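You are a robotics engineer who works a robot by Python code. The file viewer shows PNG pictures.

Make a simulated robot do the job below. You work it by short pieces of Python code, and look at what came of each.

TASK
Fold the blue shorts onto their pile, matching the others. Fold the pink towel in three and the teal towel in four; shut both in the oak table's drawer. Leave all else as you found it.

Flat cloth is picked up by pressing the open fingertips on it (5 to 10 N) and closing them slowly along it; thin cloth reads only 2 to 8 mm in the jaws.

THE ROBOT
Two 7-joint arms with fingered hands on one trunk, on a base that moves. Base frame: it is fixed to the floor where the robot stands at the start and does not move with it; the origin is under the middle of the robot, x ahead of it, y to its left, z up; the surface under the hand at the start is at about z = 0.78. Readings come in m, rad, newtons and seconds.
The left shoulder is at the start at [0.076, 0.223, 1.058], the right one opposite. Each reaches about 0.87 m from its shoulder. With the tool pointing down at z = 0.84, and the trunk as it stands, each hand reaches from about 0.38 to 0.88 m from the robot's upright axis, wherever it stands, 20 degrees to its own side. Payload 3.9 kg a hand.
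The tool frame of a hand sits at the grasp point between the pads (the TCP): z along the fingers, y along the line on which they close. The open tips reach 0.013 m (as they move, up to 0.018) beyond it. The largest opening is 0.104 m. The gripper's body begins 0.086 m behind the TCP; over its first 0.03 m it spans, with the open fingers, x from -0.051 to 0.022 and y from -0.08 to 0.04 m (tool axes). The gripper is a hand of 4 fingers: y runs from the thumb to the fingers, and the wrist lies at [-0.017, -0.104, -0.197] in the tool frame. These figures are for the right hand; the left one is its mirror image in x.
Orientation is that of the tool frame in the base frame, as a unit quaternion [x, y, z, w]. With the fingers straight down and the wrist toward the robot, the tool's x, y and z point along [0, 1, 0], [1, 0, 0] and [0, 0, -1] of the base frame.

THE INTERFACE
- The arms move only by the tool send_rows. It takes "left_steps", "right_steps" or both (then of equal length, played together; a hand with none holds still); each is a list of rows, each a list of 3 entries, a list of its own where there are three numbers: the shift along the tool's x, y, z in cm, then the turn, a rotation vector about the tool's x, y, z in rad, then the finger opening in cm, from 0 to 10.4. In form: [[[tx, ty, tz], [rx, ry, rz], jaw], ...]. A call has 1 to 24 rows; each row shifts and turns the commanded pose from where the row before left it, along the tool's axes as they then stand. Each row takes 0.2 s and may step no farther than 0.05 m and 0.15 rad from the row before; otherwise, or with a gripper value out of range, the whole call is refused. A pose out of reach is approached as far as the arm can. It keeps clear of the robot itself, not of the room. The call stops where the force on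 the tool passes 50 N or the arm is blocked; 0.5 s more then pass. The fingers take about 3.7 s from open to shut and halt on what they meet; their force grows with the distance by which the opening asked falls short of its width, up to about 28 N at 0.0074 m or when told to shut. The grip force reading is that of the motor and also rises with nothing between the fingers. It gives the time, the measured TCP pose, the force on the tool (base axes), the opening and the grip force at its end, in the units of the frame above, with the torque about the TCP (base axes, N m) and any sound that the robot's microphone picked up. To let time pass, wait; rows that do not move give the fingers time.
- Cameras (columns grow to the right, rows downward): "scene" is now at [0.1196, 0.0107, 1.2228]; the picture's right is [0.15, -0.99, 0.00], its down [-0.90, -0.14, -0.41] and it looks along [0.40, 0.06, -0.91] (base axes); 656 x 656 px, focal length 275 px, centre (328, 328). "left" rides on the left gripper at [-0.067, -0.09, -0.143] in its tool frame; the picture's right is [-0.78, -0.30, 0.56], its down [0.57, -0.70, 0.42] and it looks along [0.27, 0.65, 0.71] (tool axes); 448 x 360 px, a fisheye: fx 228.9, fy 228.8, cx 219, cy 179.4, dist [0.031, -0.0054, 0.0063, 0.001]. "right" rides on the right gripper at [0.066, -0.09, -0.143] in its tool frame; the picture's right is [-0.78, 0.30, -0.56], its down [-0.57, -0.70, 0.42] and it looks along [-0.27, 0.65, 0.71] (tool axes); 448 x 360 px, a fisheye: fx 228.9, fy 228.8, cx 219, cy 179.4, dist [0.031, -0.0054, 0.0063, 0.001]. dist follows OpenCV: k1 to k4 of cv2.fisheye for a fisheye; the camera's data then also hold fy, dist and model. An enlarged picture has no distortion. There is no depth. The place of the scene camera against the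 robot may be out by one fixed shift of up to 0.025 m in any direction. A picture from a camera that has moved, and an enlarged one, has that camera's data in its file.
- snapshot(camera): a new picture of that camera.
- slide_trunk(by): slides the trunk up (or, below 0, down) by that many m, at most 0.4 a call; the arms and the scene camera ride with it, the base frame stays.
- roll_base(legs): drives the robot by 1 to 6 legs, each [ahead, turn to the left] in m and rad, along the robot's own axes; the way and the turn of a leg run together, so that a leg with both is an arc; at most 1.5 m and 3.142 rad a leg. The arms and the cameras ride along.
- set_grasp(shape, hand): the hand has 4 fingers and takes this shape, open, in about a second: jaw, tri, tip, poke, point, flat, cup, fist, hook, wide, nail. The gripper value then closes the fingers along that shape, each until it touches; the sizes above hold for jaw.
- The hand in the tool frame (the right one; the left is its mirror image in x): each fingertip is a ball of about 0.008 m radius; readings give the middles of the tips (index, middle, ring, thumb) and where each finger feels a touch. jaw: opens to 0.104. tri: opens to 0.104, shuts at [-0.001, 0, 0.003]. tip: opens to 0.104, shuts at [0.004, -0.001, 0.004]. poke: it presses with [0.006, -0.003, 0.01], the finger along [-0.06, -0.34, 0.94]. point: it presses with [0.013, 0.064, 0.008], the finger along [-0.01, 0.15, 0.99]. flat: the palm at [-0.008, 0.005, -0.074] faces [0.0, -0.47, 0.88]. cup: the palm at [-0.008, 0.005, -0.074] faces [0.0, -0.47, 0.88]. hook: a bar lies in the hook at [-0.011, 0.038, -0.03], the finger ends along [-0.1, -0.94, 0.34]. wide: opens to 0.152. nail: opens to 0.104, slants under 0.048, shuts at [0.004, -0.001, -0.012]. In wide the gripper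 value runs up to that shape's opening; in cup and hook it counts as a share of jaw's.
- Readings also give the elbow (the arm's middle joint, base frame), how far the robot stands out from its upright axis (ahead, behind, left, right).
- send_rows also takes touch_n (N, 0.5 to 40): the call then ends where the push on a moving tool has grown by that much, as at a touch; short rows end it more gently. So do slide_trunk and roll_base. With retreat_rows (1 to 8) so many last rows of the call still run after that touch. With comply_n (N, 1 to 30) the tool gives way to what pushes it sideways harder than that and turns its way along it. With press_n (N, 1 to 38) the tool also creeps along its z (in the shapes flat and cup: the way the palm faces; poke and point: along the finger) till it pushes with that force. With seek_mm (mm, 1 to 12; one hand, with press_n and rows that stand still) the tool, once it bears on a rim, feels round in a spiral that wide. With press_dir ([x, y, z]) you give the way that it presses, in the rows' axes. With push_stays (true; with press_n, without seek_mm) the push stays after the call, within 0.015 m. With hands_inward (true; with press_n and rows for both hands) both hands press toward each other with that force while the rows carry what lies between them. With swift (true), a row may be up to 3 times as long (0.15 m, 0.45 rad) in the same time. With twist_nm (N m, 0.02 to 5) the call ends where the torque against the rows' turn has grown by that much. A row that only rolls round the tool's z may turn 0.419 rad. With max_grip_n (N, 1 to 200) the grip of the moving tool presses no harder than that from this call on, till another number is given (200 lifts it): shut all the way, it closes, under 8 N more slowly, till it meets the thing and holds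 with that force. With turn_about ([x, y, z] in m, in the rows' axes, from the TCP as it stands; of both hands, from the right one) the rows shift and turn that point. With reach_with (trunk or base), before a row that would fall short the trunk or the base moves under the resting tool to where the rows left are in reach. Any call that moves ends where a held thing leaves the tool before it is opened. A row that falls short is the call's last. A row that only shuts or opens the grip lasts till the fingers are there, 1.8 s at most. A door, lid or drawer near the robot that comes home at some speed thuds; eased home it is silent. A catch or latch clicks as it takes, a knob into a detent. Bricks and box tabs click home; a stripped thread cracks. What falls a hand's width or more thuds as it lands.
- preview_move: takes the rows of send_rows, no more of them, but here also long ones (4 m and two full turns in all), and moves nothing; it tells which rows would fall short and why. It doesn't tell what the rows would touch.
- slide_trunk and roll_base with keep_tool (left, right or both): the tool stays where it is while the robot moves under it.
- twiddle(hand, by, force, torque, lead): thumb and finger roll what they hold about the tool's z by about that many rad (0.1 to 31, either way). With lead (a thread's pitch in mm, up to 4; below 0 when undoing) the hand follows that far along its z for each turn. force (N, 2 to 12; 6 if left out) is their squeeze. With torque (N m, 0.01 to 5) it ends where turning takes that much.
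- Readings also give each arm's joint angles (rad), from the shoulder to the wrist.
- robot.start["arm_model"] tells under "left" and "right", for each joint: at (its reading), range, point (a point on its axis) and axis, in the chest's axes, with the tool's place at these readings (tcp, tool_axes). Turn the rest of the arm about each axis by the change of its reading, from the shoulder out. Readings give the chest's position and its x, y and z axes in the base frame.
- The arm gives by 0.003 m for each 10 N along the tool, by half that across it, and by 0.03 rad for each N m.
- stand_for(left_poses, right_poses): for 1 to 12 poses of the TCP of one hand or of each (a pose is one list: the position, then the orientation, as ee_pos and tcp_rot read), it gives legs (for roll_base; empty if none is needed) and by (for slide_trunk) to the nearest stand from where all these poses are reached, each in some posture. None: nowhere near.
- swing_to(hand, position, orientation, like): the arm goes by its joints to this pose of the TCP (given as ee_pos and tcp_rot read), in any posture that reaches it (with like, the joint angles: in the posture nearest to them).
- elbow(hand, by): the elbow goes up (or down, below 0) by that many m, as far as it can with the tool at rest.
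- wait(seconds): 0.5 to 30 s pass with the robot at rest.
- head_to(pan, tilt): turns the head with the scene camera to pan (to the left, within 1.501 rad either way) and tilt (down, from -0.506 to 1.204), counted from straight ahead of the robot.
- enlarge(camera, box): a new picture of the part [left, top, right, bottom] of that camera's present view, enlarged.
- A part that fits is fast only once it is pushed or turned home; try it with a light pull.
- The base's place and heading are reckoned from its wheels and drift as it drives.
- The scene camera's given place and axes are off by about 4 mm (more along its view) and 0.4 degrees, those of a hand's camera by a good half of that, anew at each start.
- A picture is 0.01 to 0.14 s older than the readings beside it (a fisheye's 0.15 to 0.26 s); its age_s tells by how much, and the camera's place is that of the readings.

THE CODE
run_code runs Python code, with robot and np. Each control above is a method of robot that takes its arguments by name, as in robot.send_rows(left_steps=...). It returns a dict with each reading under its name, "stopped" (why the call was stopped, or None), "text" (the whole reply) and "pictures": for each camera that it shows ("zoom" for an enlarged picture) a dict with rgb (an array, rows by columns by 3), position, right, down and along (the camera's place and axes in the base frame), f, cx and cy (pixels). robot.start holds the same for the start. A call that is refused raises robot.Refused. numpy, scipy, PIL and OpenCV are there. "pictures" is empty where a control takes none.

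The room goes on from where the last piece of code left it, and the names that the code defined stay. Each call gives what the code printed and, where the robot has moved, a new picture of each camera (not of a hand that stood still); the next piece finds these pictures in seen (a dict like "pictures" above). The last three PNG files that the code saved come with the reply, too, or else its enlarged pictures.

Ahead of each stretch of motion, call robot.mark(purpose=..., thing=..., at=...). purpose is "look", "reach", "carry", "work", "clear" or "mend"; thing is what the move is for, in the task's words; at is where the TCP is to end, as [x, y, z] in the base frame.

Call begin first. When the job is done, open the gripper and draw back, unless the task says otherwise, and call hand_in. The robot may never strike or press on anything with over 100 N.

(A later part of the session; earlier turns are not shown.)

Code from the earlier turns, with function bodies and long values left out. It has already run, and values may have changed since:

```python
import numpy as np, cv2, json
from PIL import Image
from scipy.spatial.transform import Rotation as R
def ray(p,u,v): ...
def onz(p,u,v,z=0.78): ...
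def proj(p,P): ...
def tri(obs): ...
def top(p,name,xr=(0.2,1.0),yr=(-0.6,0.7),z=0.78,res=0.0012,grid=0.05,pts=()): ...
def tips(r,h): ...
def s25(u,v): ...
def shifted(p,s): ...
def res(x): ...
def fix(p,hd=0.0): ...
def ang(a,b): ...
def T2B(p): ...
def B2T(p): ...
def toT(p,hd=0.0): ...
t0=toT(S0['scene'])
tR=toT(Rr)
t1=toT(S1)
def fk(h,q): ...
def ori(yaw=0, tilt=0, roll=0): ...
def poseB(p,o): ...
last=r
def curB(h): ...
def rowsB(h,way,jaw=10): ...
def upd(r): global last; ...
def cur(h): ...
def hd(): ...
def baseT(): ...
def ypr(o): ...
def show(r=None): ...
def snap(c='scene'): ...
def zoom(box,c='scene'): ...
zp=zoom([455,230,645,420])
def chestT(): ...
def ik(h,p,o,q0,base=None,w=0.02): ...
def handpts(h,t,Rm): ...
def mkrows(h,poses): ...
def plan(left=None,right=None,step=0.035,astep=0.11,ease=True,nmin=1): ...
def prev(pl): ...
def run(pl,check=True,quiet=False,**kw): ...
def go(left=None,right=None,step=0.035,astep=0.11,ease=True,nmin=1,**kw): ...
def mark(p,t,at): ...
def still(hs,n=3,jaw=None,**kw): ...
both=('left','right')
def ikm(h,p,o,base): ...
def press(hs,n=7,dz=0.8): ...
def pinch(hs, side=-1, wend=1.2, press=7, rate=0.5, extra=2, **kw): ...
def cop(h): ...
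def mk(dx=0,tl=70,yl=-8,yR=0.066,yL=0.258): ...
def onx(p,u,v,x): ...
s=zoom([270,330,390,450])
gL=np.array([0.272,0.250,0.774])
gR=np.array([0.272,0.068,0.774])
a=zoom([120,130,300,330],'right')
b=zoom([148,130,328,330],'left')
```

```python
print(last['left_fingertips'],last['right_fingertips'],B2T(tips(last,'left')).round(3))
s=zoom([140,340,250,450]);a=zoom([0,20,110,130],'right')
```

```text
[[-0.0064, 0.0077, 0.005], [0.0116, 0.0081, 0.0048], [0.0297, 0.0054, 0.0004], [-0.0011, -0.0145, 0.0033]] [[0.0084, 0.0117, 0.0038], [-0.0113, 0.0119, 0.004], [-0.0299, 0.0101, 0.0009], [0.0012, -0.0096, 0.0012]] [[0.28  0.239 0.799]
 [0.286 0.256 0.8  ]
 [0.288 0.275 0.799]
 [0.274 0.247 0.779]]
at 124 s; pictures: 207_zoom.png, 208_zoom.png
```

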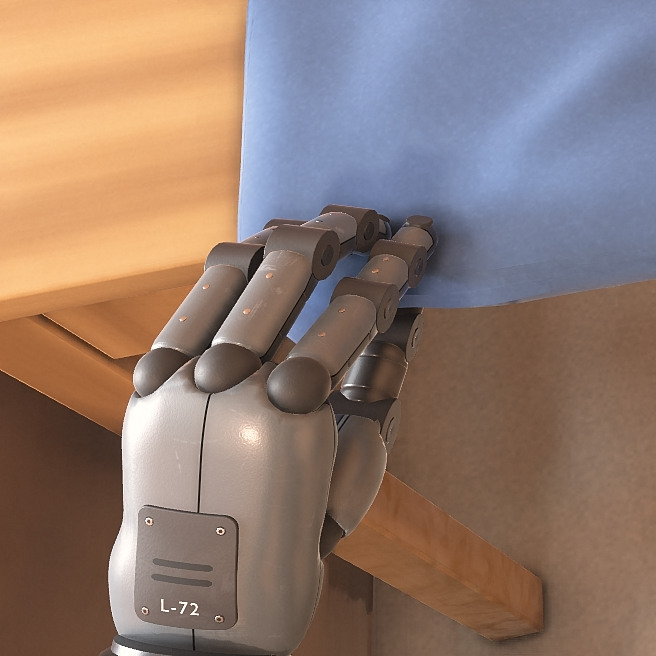

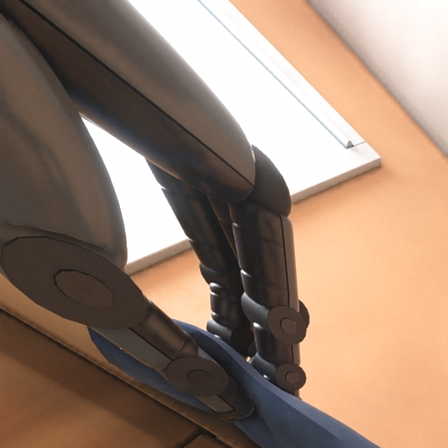

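```python
oL0=ori(-20,70);oR0=ori(0,70)
def tl(o,t): return R.from_euler('y',70-t,degrees=True)*o
for b in ([0.26,-0.17,-12,1.207],[0.26,-0.17,-12,1.27],[0.26,-0.13,-18,1.25]):
    print(b)
    for h,o,y in (('right',oR0,-0.497),('left',oL0,-0.317)):
        q=np.array([0.4,0.4,-0.4,1.9,0.2,-1.3,0.6])
        for x,z,t in ((0.67,1.10,35),(0.68,1.04,30),(0.765,0.97,10),(0.90,0.84,0),(0.90,0.84,-20)):
            q,e,ea,P=ik(h,[x,y,z],tl(o,t),q,base=b);print('  ',h,x,z,t,q.round(2),'%.3f %.2f'%(e,ea),'elb',P[3].round(2),'wr',P[5].round(2))
```

```text
[0.26, -0.17, -12, 1.207]
   right 0.67 1.1 35 [ 0.52 -0.35  0.25  2.46 -0.13 -1.96 -0.44] 0.020 0.31 elb [ 0.45 -0.33  0.98] wr [ 0.53 -0.52  1.26]
   right 0.68 1.04 30 [ 0.27 -0.35  0.21  2.46  0.03 -1.78 -0.45] 0.013 0.22 elb [ 0.4  -0.33  0.95] wr [ 0.53 -0.53  1.19]
   right 0.765 0.97 10 [ 0.3  -0.32  0.16  2.12 -0.09 -1.57 -0.37] 0.000 0.00 elb [ 0.4  -0.33  0.95] wr [ 0.63 -0.51  1.15]
   right 0.9 0.84 0 [ 0.6  -0.13  0.22  1.29 -0.05 -1.2  -0.21] 0.000 0.00 elb [ 0.47 -0.39  0.98] wr [ 0.8  -0.51  1.04]
   right 0.9 0.84 -20 [ 0.9  -0.01  0.21  0.85 -0.03 -1.41 -0.11] 0.000 0.00 elb [ 0.54 -0.42  1.05] wr [ 0.87 -0.51  1.06]
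   left 0.67 1.1 35 [ 0.38  0.14 -1.1   2.33 -0.72 -1.64  1.05] 0.000 0.00 elb [0.5  0.01 0.94] wr [ 0.49 -0.23  1.19]
   left 0.68 1.04 30 [ 0.28  0.22 -1.1   2.28 -0.68 -1.52  1.15] 0.000 0.00 elb [0.48 0.04 0.93] wr [ 0.51 -0.23  1.15]
   left 0.765 0.97 10 [ 0.32  0.15 -0.78  2.06 -0.21 -1.47  1.07] 0.000 0.00 elb [0.49 0.03 0.94] wr [ 0.64 -0.23  1.13]
   left 0.9 0.84 0 [ 0.53  0.14 -0.61  1.42  0.11 -1.08  0.99] 0.000 0.00 elb [0.55 0.01 0.97] wr [ 0.8  -0.23  1.02]
   left 0.9 0.84 -20 [ 0.72  0.09 -0.48  1.2   0.44 -1.3   0.88] 0.000 0.00 elb [ 0.58 -0.02  1.01] wr [ 0.87 -0.23  1.04]
[0.26, -0.17, -12, 1.27]
   right 0.67 1.1 35 [ 0.31 -0.35  0.33  2.46  0.19 -1.84 -0.49] 0.019 0.33 elb [ 0.4  -0.33  1.01] wr [ 0.53 -0.56  1.25]
   right 0.68 1.04 30 [-0.08 -0.35  0.1   2.46  0.17 -1.41 -0.5 ] 0.013 0.13 elb [ 0.31 -0.31  1.  ] wr [ 0.52 -0.53  1.17]
   right 0.765 0.97 10 [ 0.15 -0.27  0.1   2.06 -0.03 -1.39 -0.36] 0.000 0.00 elb [ 0.36 -0.34  1.  ] wr [ 0.63 -0.51  1.15]
   right 0.9 0.84 0 [ 0.56 -0.08  0.16  1.14  0.   -1.03 -0.18] 0.000 0.00 elb [ 0.47 -0.4   1.04] wr [ 0.8  -0.51  1.04]
   right 0.9 0.84 -20 [ 0.9   0.02  0.12  0.65  0.06 -1.21 -0.08] 0.000 0.00 elb [ 0.54 -0.43  1.11] wr [ 0.87 -0.51  1.06]
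   left 0.67 1.1 35 [ 0.22  0.23 -1.15  2.26 -0.82 -1.45  1.17] 0.000 0.00 elb [0.46 0.05 0.99] wr [ 0.49 -0.23  1.19]
   left 0.68 1.04 30 [ 0.15  0.29 -1.13  2.19 -0.78 -1.35  1.27] 0.000 0.00 elb [0.45 0.08 0.99] wr [ 0.51 -0.23  1.15]
   left 0.765 0.97 10 [ 0.26  0.23 -0.85  1.98 -0.25 -1.3   1.17] 0.000 0.00 elb [0.48 0.05 1.  ] wr [ 0.64 -0.23  1.13]
   left 0.9 0.84 0 [ 0.53  0.17 -0.72  1.26  0.1  -0.89  1.09] 0.000 0.00 elb [0.55 0.01 1.03] wr [ 0.8  -0.23  1.02]
   left 0.9 0.84 -20 [ 0.72  0.11 -0.59  1.05  0.5  -1.11  0.9 ] 0.000 0.00 elb [ 0.59 -0.02  1.07] wr [ 0.87 -0.23  1.04]
[0.26, -0.13, -18, 1.25]
   right 0.67 1.1 35 [ 0.27 -0.35  0.31  2.46  0.29 -1.68 -0.53] 0.010 0.15 elb [ 0.38 -0.3   0.99] wr [ 0.5  -0.54  1.22]
   right 0.68 1.04 30 [-0.03 -0.35  0.12  2.45  0.26 -1.36 -0.57] 0.000 0.00 elb [ 0.31 -0.28  0.98] wr [ 0.49 -0.51  1.16]
   right 0.765 0.97 10 [ 0.28 -0.23  0.12  1.97  0.04 -1.44 -0.38] 0.000 0.00 elb [ 0.38 -0.33  0.99] wr [ 0.63 -0.51  1.15]
   right 0.9 0.84 0 [ 0.7  -0.06  0.12  1.    0.08 -1.02 -0.22] 0.000 0.00 elb [ 0.47 -0.39  1.04] wr [ 0.8  -0.51  1.04]
   right 0.9 0.84 -20 [ 1.15  0.12 -0.43  0.31  0.63 -1.05 -0.06] 0.001 0.01 elb [ 0.54 -0.42  1.16] wr [ 0.87 -0.51  1.06]
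   left 0.67 1.1 35 [ 0.31  0.17 -1.12  2.22 -0.82 -1.58  1.18] 0.000 0.00 elb [0.5  0.04 0.98] wr [ 0.49 -0.23  1.19]
   left 0.68 1.04 30 [ 0.23  0.23 -1.1   2.16 -0.78 -1.48  1.28] 0.000 0.00 elb [0.49 0.07 0.97] wr [ 0.51 -0.23  1.15]
   left 0.765 0.97 10 [ 0.28  0.2  -0.8   1.98 -0.29 -1.38  1.19] 0.000 0.00 elb [0.5  0.06 0.98] wr [ 0.64 -0.23  1.13]
   left 0.9 0.84 0 [ 0.51  0.18 -0.65  1.32  0.05 -0.98  1.13] 0.000 0.00 elb [0.56 0.03 1.01] wr [ 0.8  -0.23  1.02]
   left 0.9 0.84 -20 [ 0.69  0.14 -0.51  1.13  0.44 -1.19  0.96] 0.000 0.00 elb [ 0.6  -0.01  1.04] wr [ 0.87 -0.23  1.04]
at 124 s; pictures: none, as the robot has not moved
```

```python
mark('carry','folded blue shorts to their pile',[0.90,-0.497,0.84])
dL=np.array([0.001,0.181,0])
w=[([0.282,0.068,0.83],68),([0.33,0.068,0.93],55),([0.39,0.06,1.04],40),([0.38,-0.03,1.11],33),([0.36,-0.17,1.13],30)]
pl=plan(left=[(np.array(p)+dL,tl(oL0,t)) for p,t in w],right=[(p,tl(oR0,t)) for p,t in w],step=0.03)
print(prev(pl));run(pl)
```

```text
['left hand would fall short: row 13, 14, 15, 16, 17, 18 (row 13: joint 1, 4 at its end (1 is at the shoulder); short by 0.032 m and 0.035 rad; another posture of the arm reaches the last pose; with reach_with the robot looks for a place from which the rows are in reach)']
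NOT RUN ['left hand would fall short: row 13, 14, 15, 16, 17, 18 (row 13: joint 1, 4 at its end (1 is at the shoulder); short by 0.032 m and 0.035 rad; another posture of the arm reaches the last pose; with reach_with the robot looks for a place from which the rows are in reach)']
Traceback (most recent call last):
  File "code61", line 6, in <module>
    print(prev(pl));run(pl)
                    ~~~^^^^
  File "code16", line 39, in run
    if any('fall short' in l for l in t): print('NOT RUN',t);raise RuntimeError('short')
                                                             ^^^^^^^^^^^^^^^^^^^^^^^^^^^
RuntimeError: short
at 124 s; pictures: scene
```

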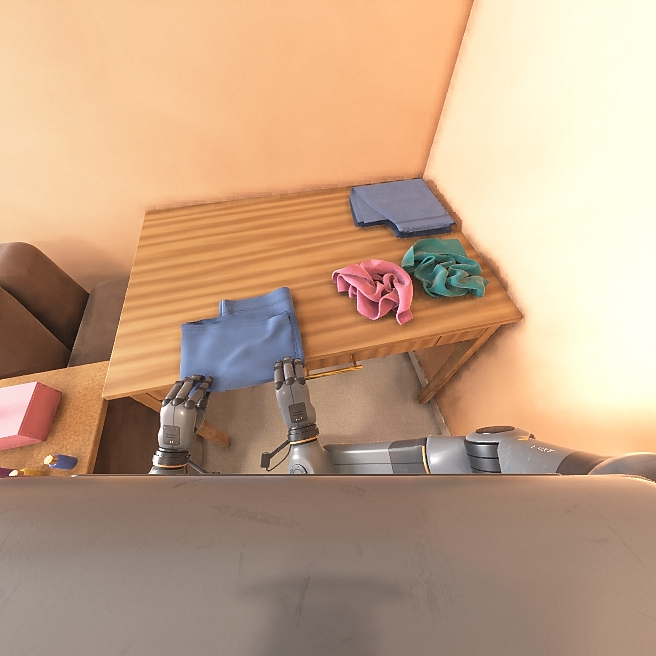

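```python
for w in ([([0.285,0.068,0.83],68),([0.36,0.068,0.93],55),([0.46,0.06,1.03],40),([0.47,-0.03,1.10],33),([0.42,-0.17,1.125],30)],
          [([0.285,0.068,0.83],68),([0.36,0.068,0.93],55),([0.46,0.06,1.03],40),([0.47,-0.03,1.10],33),([0.38,-0.19,1.125],30)]):
    pl=plan(left=[(np.array(p)+dL,tl(oL0,t)) for p,t in w],right=[(p,tl(oR0,t)) for p,t in w],step=0.03)
    t=prev(pl);print(t)
    if 'every row' in t[0]: good=pl
```

```text
['every row is in reach']
['every row is in reach']
at 124 s; pictures: scene
```

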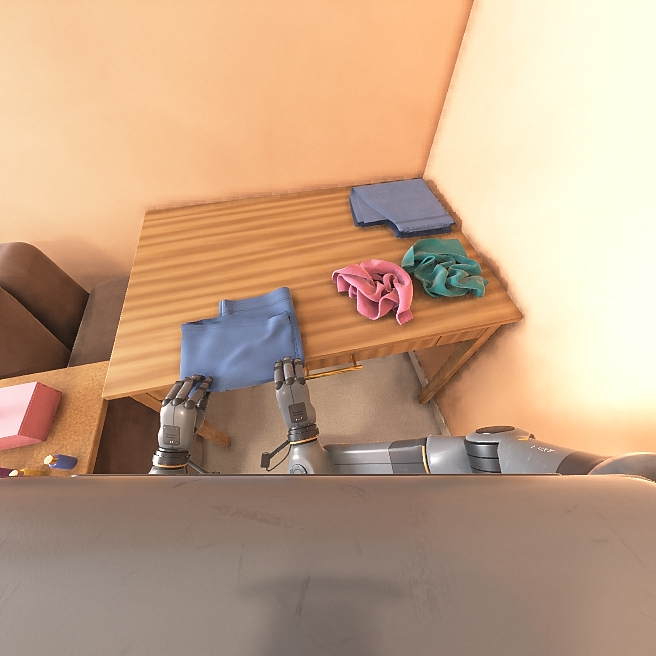

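```python
w=[([0.285,0.068,0.83],68),([0.36,0.068,0.93],55),([0.46,0.06,1.03],40),([0.47,0.0,1.11],33)]
go(left=[(np.array(p)+dL,tl(oL0,t)) for p,t in w],right=[(p,tl(oR0,t)) for p,t in w],step=0.03)
s=zoom([130,130,370,370]);Image.fromarray(s['rgb']).save('z.png')
```

```text
t 127.2 stopped None base [ -0.125   0.057 -12.553] chest z 1.2075 {}
  left [0.475 0.18  1.104] [ -7.8  33.2 -14.6] F [ 0.1 -4.6 -1.3] w 0.0 g 27.6 q [ 0.03  0.81 -0.05  2.42  0.33 -1.04  0.82] elb [0.07 0.46 1.01]
  right [4.720e-01 1.000e-03 1.108e+00] [ 0.6 32.8 -0.3] F [ 0.2  4.5 -2. ] w 0.0042 g 27.5 q [ 0.8   0.3  -0.84  1.96 -0.14 -1.4   0.97] elb [ 0.11 -0.26  1.03]
   ["left joints allow a turn about the tool's z of: [4.189, -1.222]", "right joints allow a turn about the tool's z of: [1.222, -4.363]"]
at 127 s; pictures: scene, right, left, z.png
```

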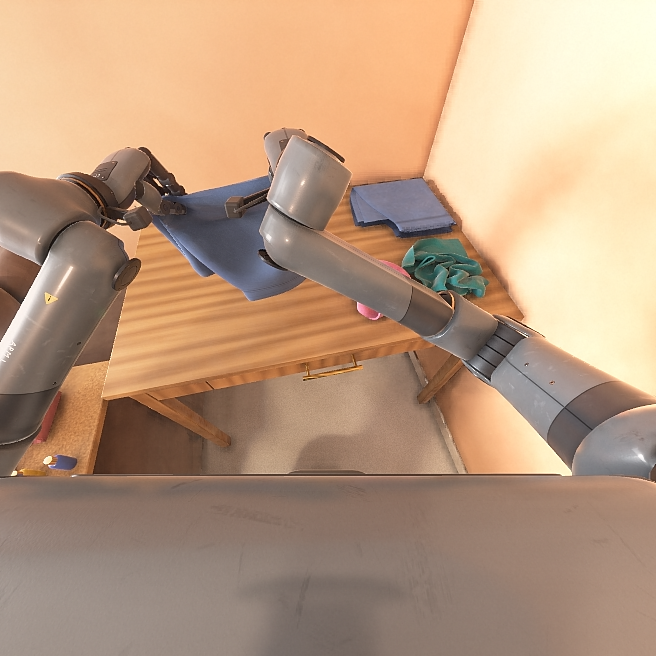

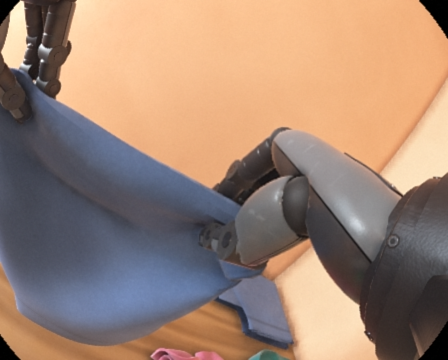

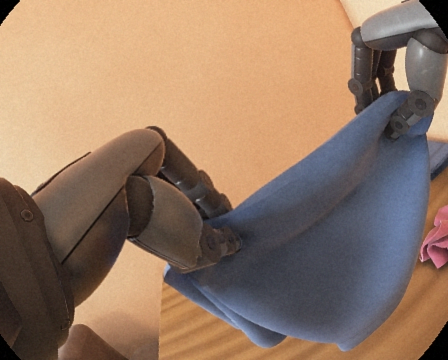

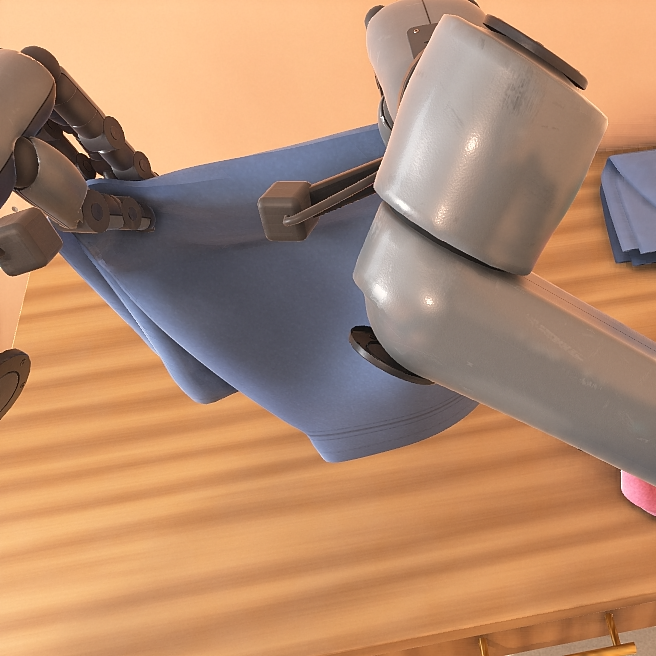

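```python
dL=np.array([0.001,0.177,0])
w=[([0.45,-0.09,1.125],31),([0.385,-0.19,1.13],30)]
go(left=[(np.array(p)+dL,tl(oL0,t)) for p,t in w],right=[(p,tl(oR0,t)) for p,t in w],step=0.03)
print(last['stands out'])
show(robot.roll_base(legs=[[0.0,-0.107],[0.30,0]]));print(last['stands out'])
```

```text
t 132.9 stopped None base [ -0.125   0.057 -12.553] chest z 1.2078 {}
  left [ 0.386 -0.013  1.129] [ -8.   31.  -14.8] F [ 0.3 -0.9 -1.9] w 0.0 g 28.5 q [ 0.55  0.55 -0.73  2.44 -0.12 -1.59  1.15] elb [0.19 0.34 1.  ]
  right [ 0.383 -0.191  1.13 ] [-1.  29.9  0.4] F [ 0.3  0.7 -1.2] w 0.0041 g 28.2 q [ 0.4   0.68 -0.36  2.44  0.24 -1.39  0.7 ] elb [-0.01 -0.36  1.01]
   ["left joints allow a turn about the tool's z of: [4.887, -0.873]", "right joints allow a turn about the tool's z of: [0.873, -4.189]"]
[0.59, 0.24, 0.41, 0.46]
t 135.9 stopped None base [  0.158  -0.034 -19.257] chest z 1.2073 {}
  left [ 0.661 -0.167  1.128] [-14.5  30.9 -14.8] F [ 0.3 -1.1 -1.8] w 0.0 g 28.1 q [ 0.55  0.55 -0.72  2.44 -0.12 -1.59  1.15] elb [0.51 0.2  1.  ]
  right [ 0.638 -0.344  1.128] [-7.4 29.7  0.4] F [ 0.   0.6 -1.5] w 0.004 g 28.1 q [ 0.4   0.68 -0.36  2.43  0.24 -1.39  0.7 ] elb [ 0.23 -0.47  1.01]
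[0.59, 0.24, 0.41, 0.46]
at 136 s; pictures: scene, right, left
```

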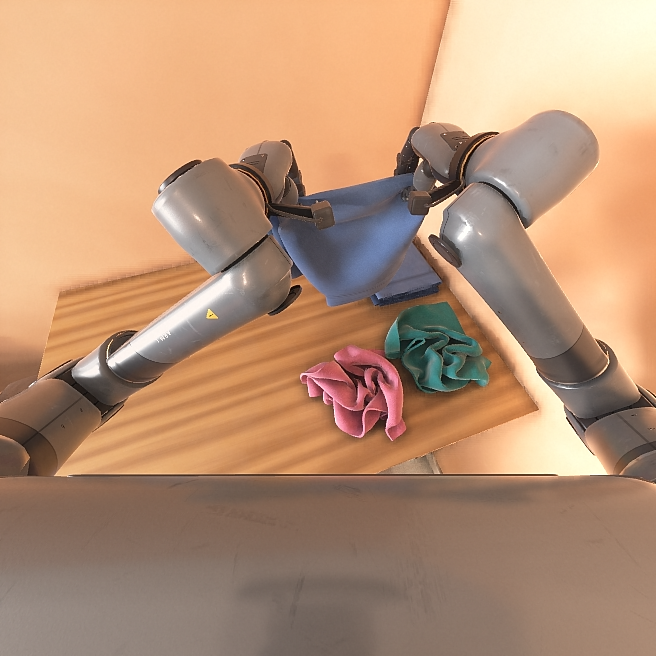

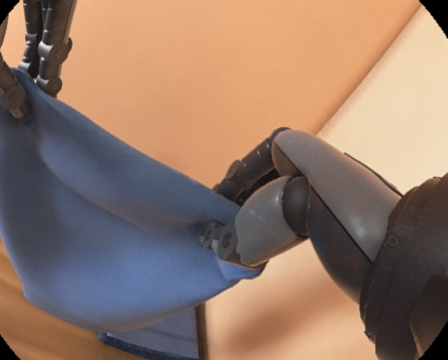

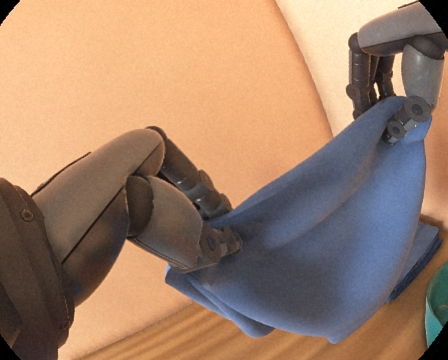

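```python
s=zoom([260,150,560,450]);Image.fromarray(s['rgb']).save('z.png');sc=snap();cr=snap('right');cl=snap('left')
top(sc,'t0.png',xr=(0.25,1.05),yr=(-0.7,0.1),z=0.78,res=0.001)
def vline(obs):
    A=[];b=[]
    for p,u,v in obs:
        o,d=ray(p,u,v);n=np.array([-d[1],d[0]]);n/=np.linalg.norm(n);A.append(n);b.append(n@o[:2])
    return np.linalg.lstsq(np.array(A),np.array(b),rcond=None)[0]
print('room corner',vline([(tR,*s25(860,150)),(zp,560,68),(t0,530,20),(sc,437,55),(cl,296,60),(cr,370,66)]))
print('FR',onz(sc,538,410).round(3))
```

```text
room corner [ 1.02137527 -0.60251383]
FR [ 0.289 -0.574  0.78 ]
at 140 s; pictures: z.png, t0.png
```

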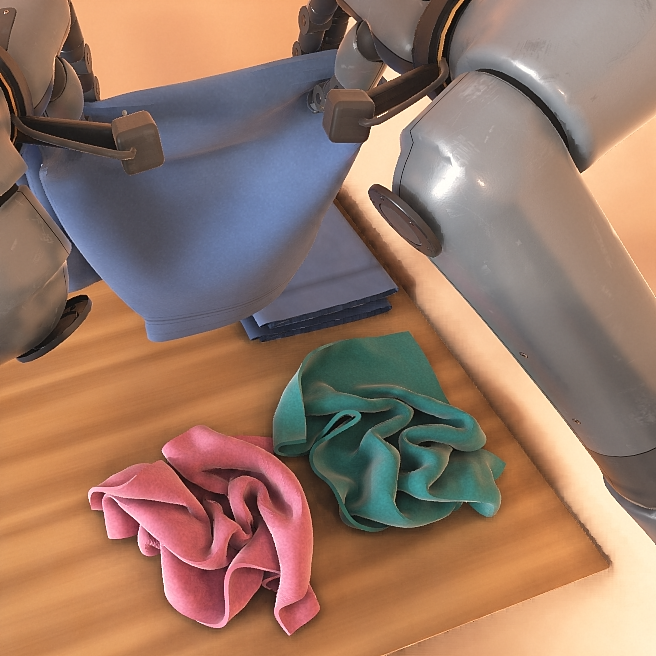

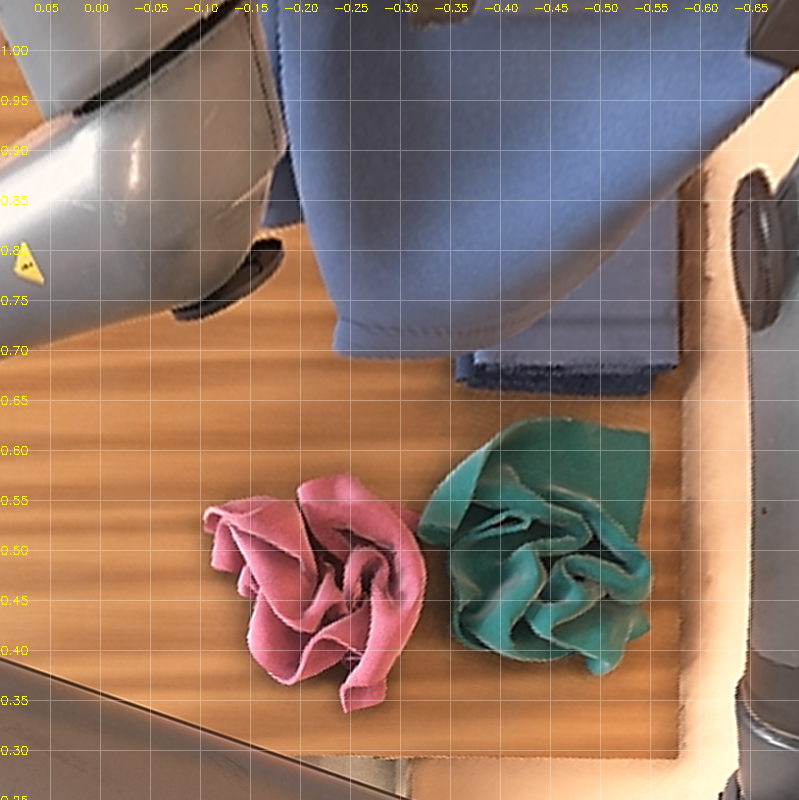

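```python
zl=zoom([160,200,448,360],'left');zr=zoom([0,180,280,360],'right')
Image.fromarray(zl['rgb']).save('zl.png');Image.fromarray(zr['rgb']).save('zr.png')
print(tri([(s,149,338),(cl,338,343),(cr,23,297)]))
```

```text
(array([ 0.6331436 , -0.21569927,  0.88225983]), [0.00764006498260467, 0.005294957810904341, 0.003903550575290209])
at 141 s; pictures: zl.png, zr.png
```

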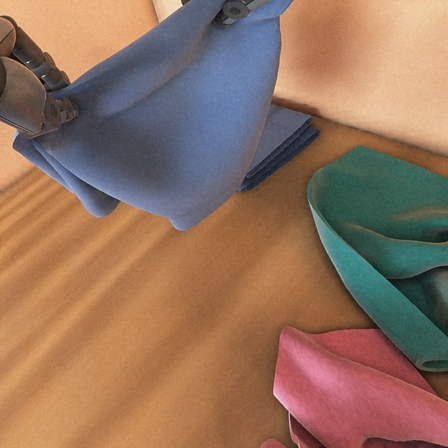

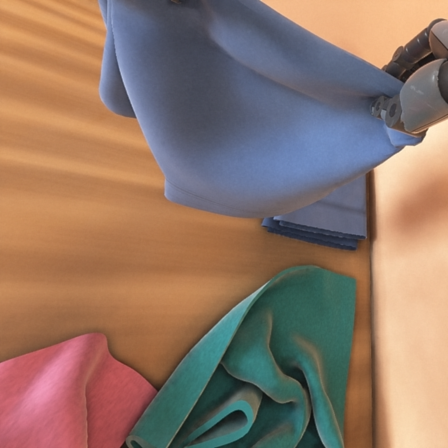

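```python
print('hem corner',tri([(zl,103,214),(zr,125,116)]))
show(robot.elbow(hand='right',by=-0.05))
w=[([0.648,-0.43,1.11],25)]
go(left=[(np.array(p)+dL,tl(oL0,t)) for p,t in w],right=[(p,tl(oR0,t)) for p,t in w],step=0.02)
print(last['stands out'])
```

```text
hem corner (array([ 0.67714813, -0.1407388 ,  0.90920768]), [0.00034664514841759763, 0.00034664514841784006])
t 142.0 stopped None base [  0.158  -0.034 -19.257] chest z 1.2076 {}
  left [ 0.66  -0.166  1.129] [-14.5  31.  -14.7] F [ 0.1 -0.8 -1.5] w 0.0 g 28.3 q [ 0.55  0.55 -0.72  2.44 -0.12 -1.59  1.15] elb [0.51 0.2  1.  ]
  right [ 0.637 -0.344  1.129] [-7.4 29.7  0.4] F [ 0.1  1.  -1.2] w 0.004 g 27.9 q [ 0.37  0.38 -0.3   2.41  0.12 -1.48  0.45] elb [ 0.25 -0.4   0.97]
t 143.8 stopped None base [  0.158  -0.034 -19.257] chest z 1.2079 {}
  left [ 0.648 -0.254  1.11 ] [ -7.3  25.8 -15.7] F [ 0.2 -0.6 -1.5] w 0.0 g 28.0 q [ 0.75  0.29 -0.89  2.13 -0.21 -1.76  1.31] elb [0.52 0.11 1.02]
  right [ 0.648 -0.431  1.111] [-0.1 25.4 -0.1] F [-0.1  0.7 -1.1] w 0.004 g 28.0 q [ 0.36  0.47 -0.    2.26  0.54 -1.41  0.18] elb [ 0.24 -0.43  0.98]
   ["left joints allow a turn about the tool's z of: [4.887, -0.524]", "right joints allow a turn about the tool's z of: [0.873, -3.665]"]
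[0.63, 0.24, 0.33, 0.41]
at 144 s; pictures: scene, right, left
```

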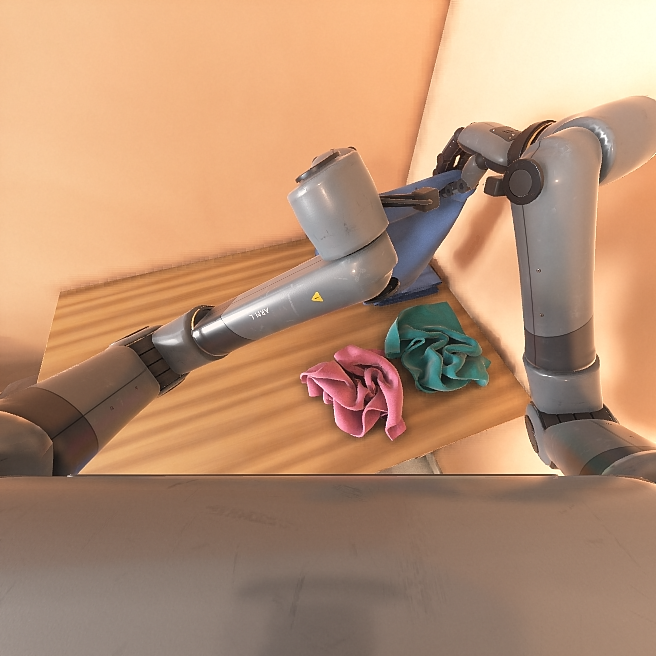

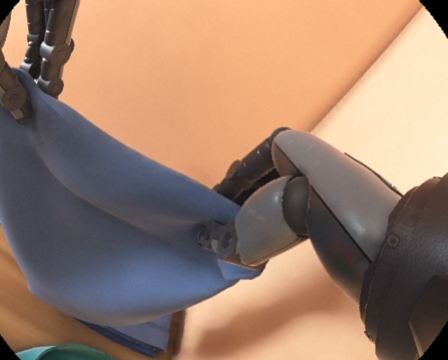

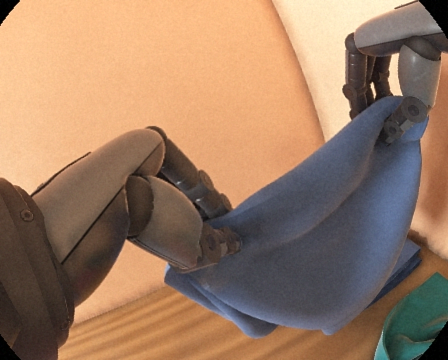

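```python
w=[([0.655,-0.495,1.085],18),([0.675,-0.497,1.045],14),([0.72,-0.497,0.99],10)]
pl=plan(left=[(np.array(p)+dL,tl(oL0,t)) for p,t in w],right=[(p,tl(oR0,t)) for p,t in w],step=0.013)
print(prev(pl));run(pl)
```

```text
['every row is in reach']
t 148.3 stopped None base [  0.158  -0.034 -19.257] chest z 1.2074 {}
  left [ 0.721 -0.321  0.99 ] [ -7.1  11.4 -17.6] F [ 0.  -0.7 -1.1] w 0.0 g 27.6 q [ 0.8   0.24 -0.9   1.68  0.04 -1.44  1.44] elb [0.52 0.09 1.02]
  right [ 0.72  -0.496  0.99 ] [ 0.1  9.7 -0.1] F [-0.1  0.8 -0.8] w 0.0038 g 28.2 q [ 0.52  0.48 -0.09  1.71  0.6  -1.32  0.01] elb [ 0.28 -0.44  1.  ]
   ["left joints allow a turn about the tool's z of: [3.316, -1.222]", "right joints allow a turn about the tool's z of: [0.698, -1.745]"]
at 148 s; pictures: scene, right, left
```

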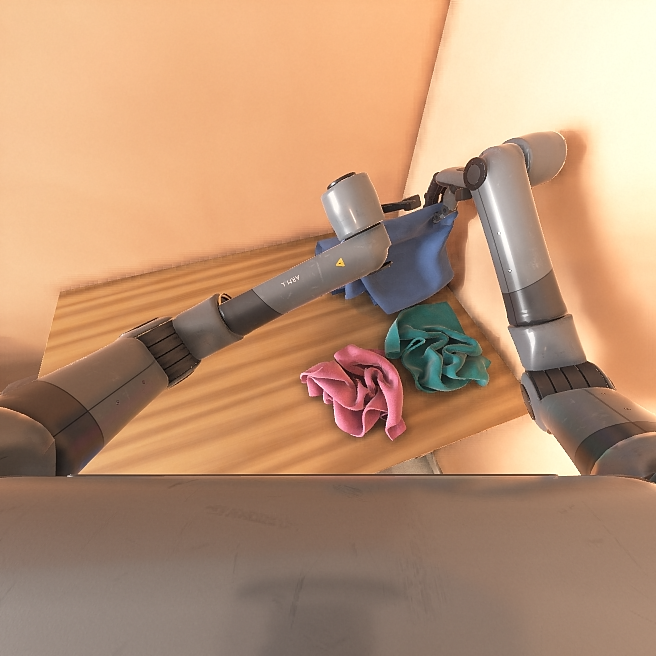

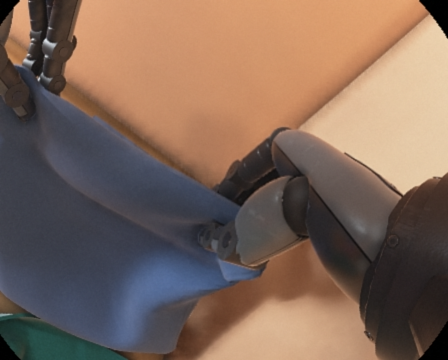

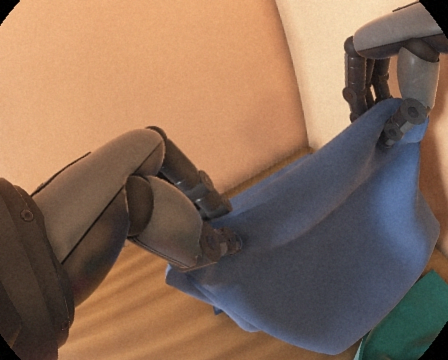

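```python
s=zoom([320,190,480,350]);Image.fromarray(s['rgb']).save('z.png')
top(s,'t0.png',xr=(0.55,1.0),yr=(-0.65,-0.15),z=0.80,res=0.0008)
```

```text
at 152 s; pictures: z.png, t0.png
```

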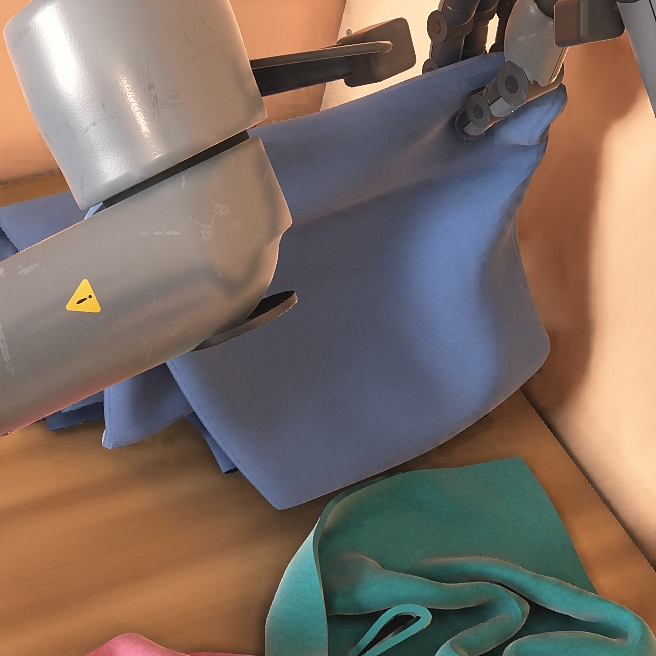

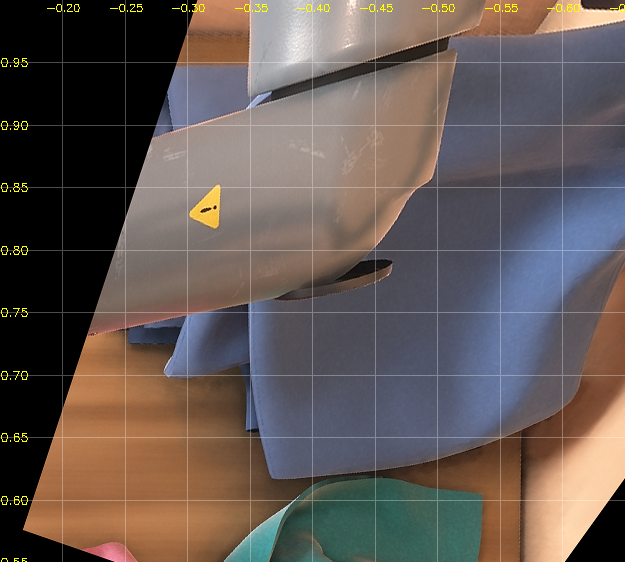

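```python
mark('mend','folded blue shorts: lift the tucked waist clear and lay again',[0.62,-0.492,1.1])
for tt in (-15,-8,0):
    w=[([0.735,-0.495,1.04],5),([0.70,-0.493,1.095],tt/2),([0.62,-0.49,1.10],tt)]
    pl=plan(left=[(np.array(p)+dL,tl(oL0,t)) for p,t in w],right=[(p,tl(oR0,t)) for p,t in w],step=0.02)
    print(tt,prev(pl))
    w=[([0.735,-0.495,1.04-0.08],5),([0.70,-0.493,1.095-0.08],tt/2),([0.62,-0.49,1.10-0.08],tt)]
    pl=plan(left=[(np.array(p)+dL,tl(oL0,t)) for p,t in w],right=[(p,tl(oR0,t)) for p,t in w],step=0.02)
    print(tt,'trunk+8',prev(pl))
```

```text
-15 ['every row is in reach']
-15 trunk+8 ['every row is in reach']
-8 ['every row is in reach']
-8 trunk+8 ['every row is in reach']
0 ['every row is in reach']
0 trunk+8 ['every row is in reach']
at 152 s; pictures: scene
```

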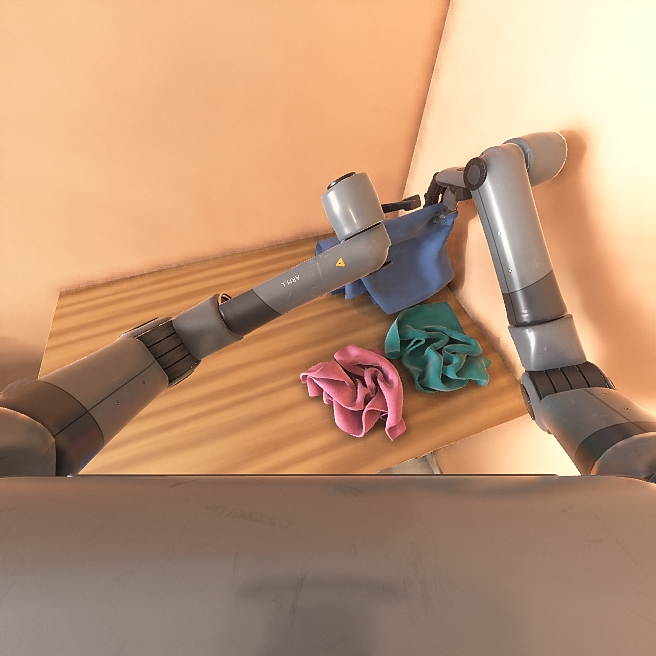

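```python
show(robot.slide_trunk(by=0.10))
w=[([0.69,-0.492,1.10],-12)]
go(left=[(np.array(p)+dL,tl(oL0,t)) for p,t in w],right=[(p,tl(oR0,t)) for p,t in w],step=0.02,astep=0.06)
s=zoom([290,170,490,370]);Image.fromarray(s['rgb']).save('z.png')
```

```text
t 154.4 stopped None base [  0.158  -0.034 -19.257] chest z 1.3077 {}
  left [ 0.722 -0.32   1.089] [ -7.1  11.4 -17.6] F [ 0.5 -0.8 -1.4] w 0.0 g 28.0 q [ 0.81  0.26 -0.91  1.68  0.04 -1.43  1.45] elb [0.53 0.09 1.13]
  right [ 0.72  -0.497  1.088] [ 0.1  9.6 -0.1] F [-0.2  0.6 -1.3] w 0.0038 g 28.1 q [ 0.52  0.48 -0.09  1.71  0.6  -1.32  0.01] elb [ 0.28 -0.44  1.1 ]
t 156.7 stopped None base [  0.158  -0.034 -19.257] chest z 1.3081 {}
  left [ 0.691 -0.315  1.101] [ -6.7 -10.8 -20.1] F [ 0.6 -0.2 -1.2] w 0.0 g 27.7 q [ 0.87  0.22 -0.74  1.68  0.44 -1.64  1.43] elb [0.53 0.07 1.14]
  right [ 0.689 -0.491  1.102] [ -0.1 -11.9   0.3] F [ 0.3 -0.1 -1. ] w 0.0022 g 27.3 q [ 0.72  0.53 -0.17  1.56  0.69 -1.71  0.07] elb [ 0.32 -0.45  1.15]
   ["left joints allow a turn about the tool's z of: [2.618, -1.745]", "right joints allow a turn about the tool's z of: [0.873, -1.222]"]
at 157 s; pictures: scene, right, left, z.png
```

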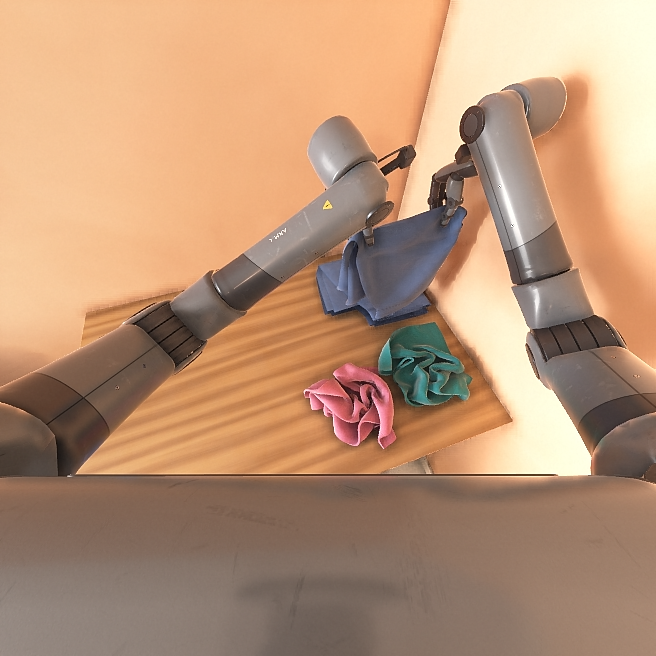

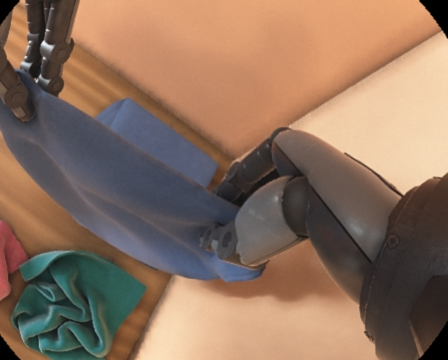

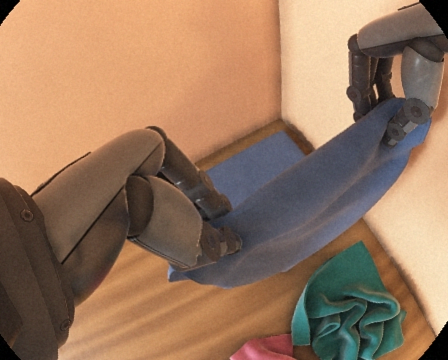

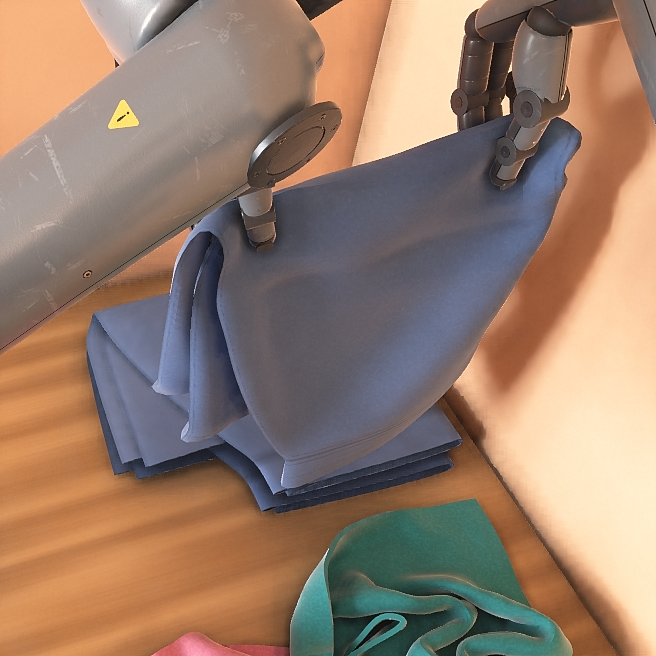

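```python
def ony(p,u,v,y):
    o,d=ray(p,u,v); return o+d*(y-o[1])/d[1]
for nm,uv in (('hem far',(157,390)),('hem near',(183,438)),('waist L',(283,487)),('fold L',(195,232))):
    print(nm,[onx(s,*uv,x).round(3) for x in (0.66,0.69,0.72)])
```

```text
hem far [array([ 0.66 , -0.241,  1.002]), array([ 0.69 , -0.253,  0.965]), array([ 0.72 , -0.266,  0.927])]
hem near [array([ 0.66 , -0.264,  0.938]), array([ 0.69 , -0.278,  0.896]), array([ 0.72 , -0.292,  0.853])]
waist L [array([ 0.66 , -0.366,  0.824]), array([ 0.69 , -0.388,  0.773]), array([ 0.72 , -0.41 ,  0.721])]
fold L [array([ 0.66 , -0.26 ,  1.134]), array([ 0.69 , -0.274,  1.106]), array([ 0.72 , -0.288,  1.079])]
at 157 s; pictures: none, as the robot has not moved
```

```python
mark('carry','folded blue shorts onto their pile',[0.912,-0.497,0.84])
def both_w(w,**kw): return go(left=[(np.array(p)+dL,tl(oL0,t)) for p,t in w],right=[(p,tl(oR0,t)) for p,t in w],**kw)
both_w([([0.645,-0.492,1.095],-12),([0.63,-0.493,1.06],-14),([0.645,-0.494,1.02],-14),([0.675,-0.495,0.988],-12)],step=0.015)
s=zoom([290,200,490,400]);Image.fromarray(s['rgb']).save('z.png')
```

```text
t 160.2 stopped None base [  0.158  -0.034 -19.257] chest z 1.3078 {}
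  left [ 0.675 -0.319  0.988] [ -6.7 -11.4 -20.4] F [-0.  -0.5 -1. ] w 0.0 g 28.3 q [ 0.73  0.24 -0.91  1.6   0.35 -1.4   1.5 ] elb [0.51 0.1  1.11]
  right [ 0.675 -0.495  0.988] [  0.  -12.1  -0.2] F [ 0.   0.1 -0.7] w 0.0002 g 27.7 q [ 0.54  0.5  -0.22  1.53  0.61 -1.49  0.02] elb [ 0.28 -0.44  1.11]
   ["left joints allow a turn about the tool's z of: [2.443, -1.396]", "right joints allow a turn about the tool's z of: [0.873, -1.222]"]
at 160 s; pictures: scene, right, left, z.png
```

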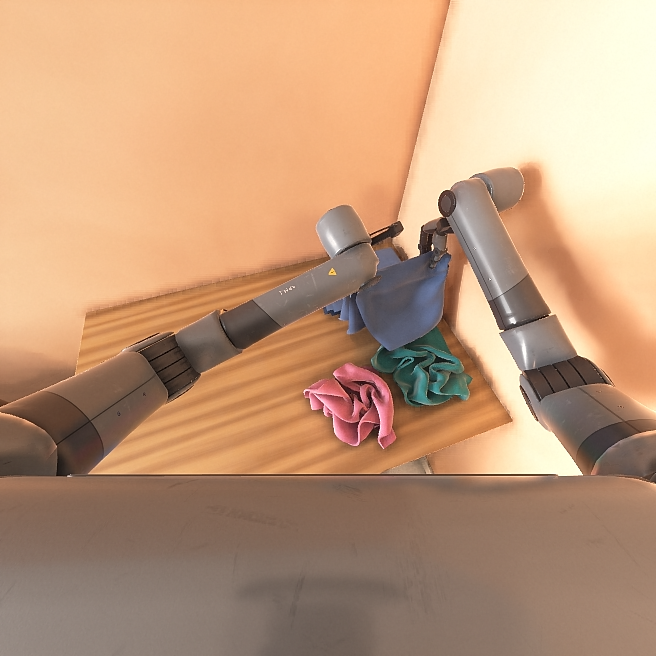

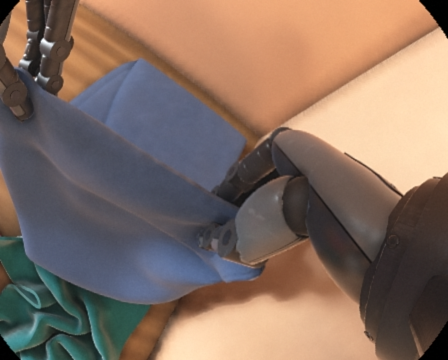

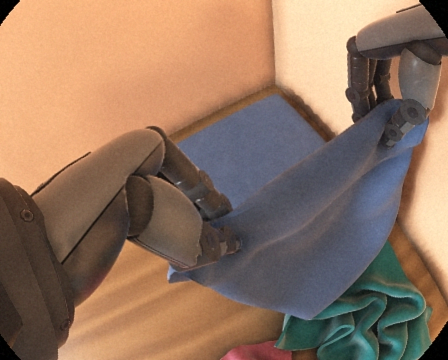

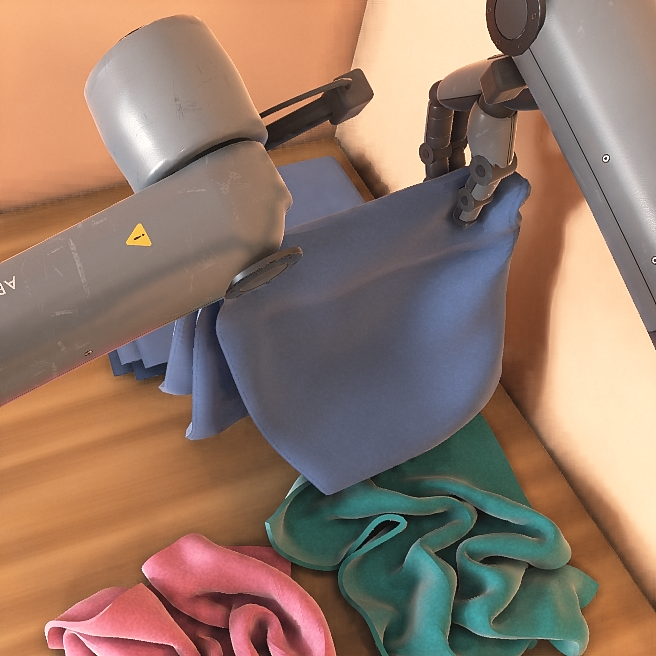

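```python
both_w([([0.72,-0.495,0.982],-8),([0.775,-0.495,0.98],0)],step=0.012)
s=zoom([300,190,500,390]);Image.fromarray(s['rgb']).save('z.png')
```

```text
t 163.6 stopped None base [  0.158  -0.034 -19.257] chest z 1.3078 {}
  left [ 0.777 -0.318  0.981] [ -6.9   1.4 -18.4] F [ 1.2 -0.7 -1. ] w 0.0 g 27.5 q [ 0.83  0.25 -0.93  1.34  0.23 -1.14  1.44] elb [0.53 0.09 1.13]
  right [ 0.775 -0.495  0.98 ] [ 0.   0.1 -0.2] F [-0.7  0.5 -1.3] w 0.0 g 27.9 q [ 0.7   0.41 -0.26  1.2   0.59 -1.14 -0.05] elb [ 0.34 -0.42  1.13]
   ["left joints allow a turn about the tool's z of: [1.047, -1.222]", "right joints allow a turn about the tool's z of: [0.698, -0.698]"]
at 164 s; pictures: scene, right, left, z.png
```

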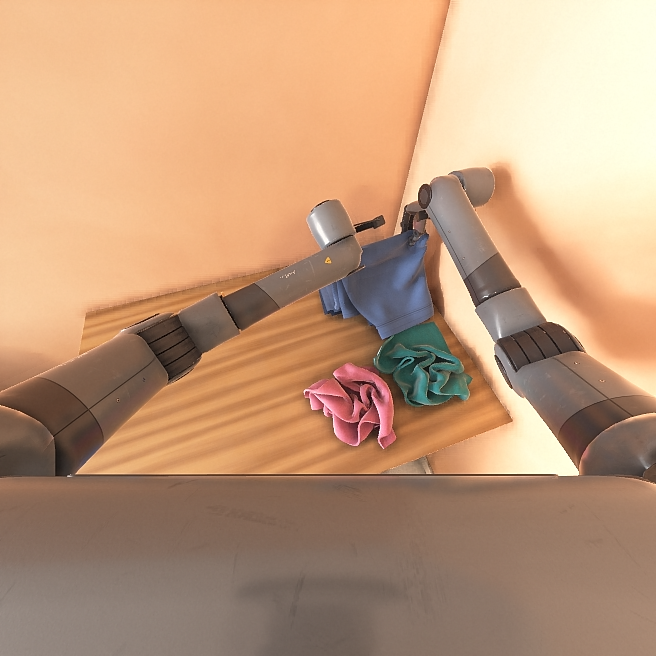

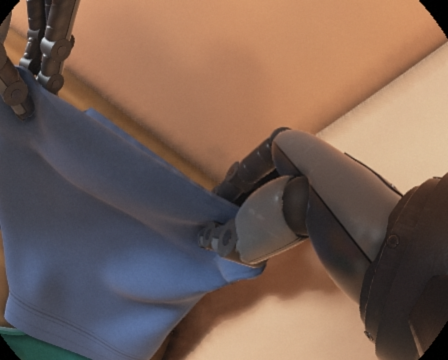

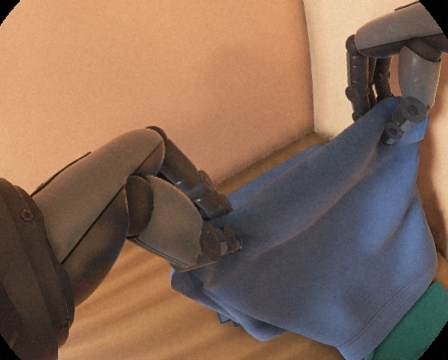

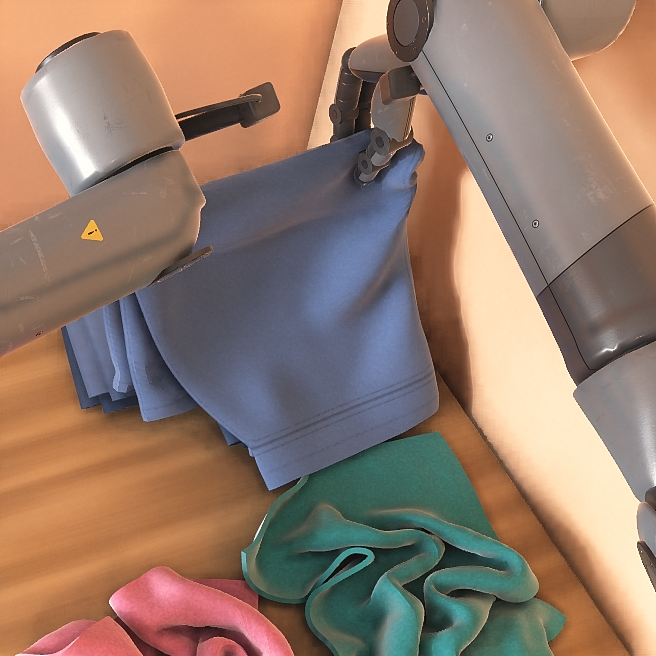

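```python
top(s,'t0.png',xr=(0.55,1.0),yr=(-0.65,-0.15),z=0.80,res=0.0008)
show(robot.roll_base(legs=[[0.125,0]],keep_tool='both'));print(last['stands out'])
```

```text
t 167.3 stopped None base [  0.278  -0.078 -19.027] chest z 1.3075 {}
  left [ 0.777 -0.318  0.98 ] [ -6.8   1.4 -18.3] F [ 0.3 -0.8 -1.2] w 0.0 g 28.6 q [ 0.59  0.36 -1.02  1.81  0.05 -1.38  1.56] elb [0.61 0.11 1.09]
  right [ 0.775 -0.495  0.979] [ 0.   0.1 -0.2] F [-0.   0.7 -0.9] w 0.0 g 28.2 q [ 0.29  0.46 -0.21  1.82  0.5  -1.32  0.07] elb [ 0.34 -0.46  1.07]
[0.66, 0.24, 0.34, 0.41]
at 167 s; pictures: scene, t0.png
```

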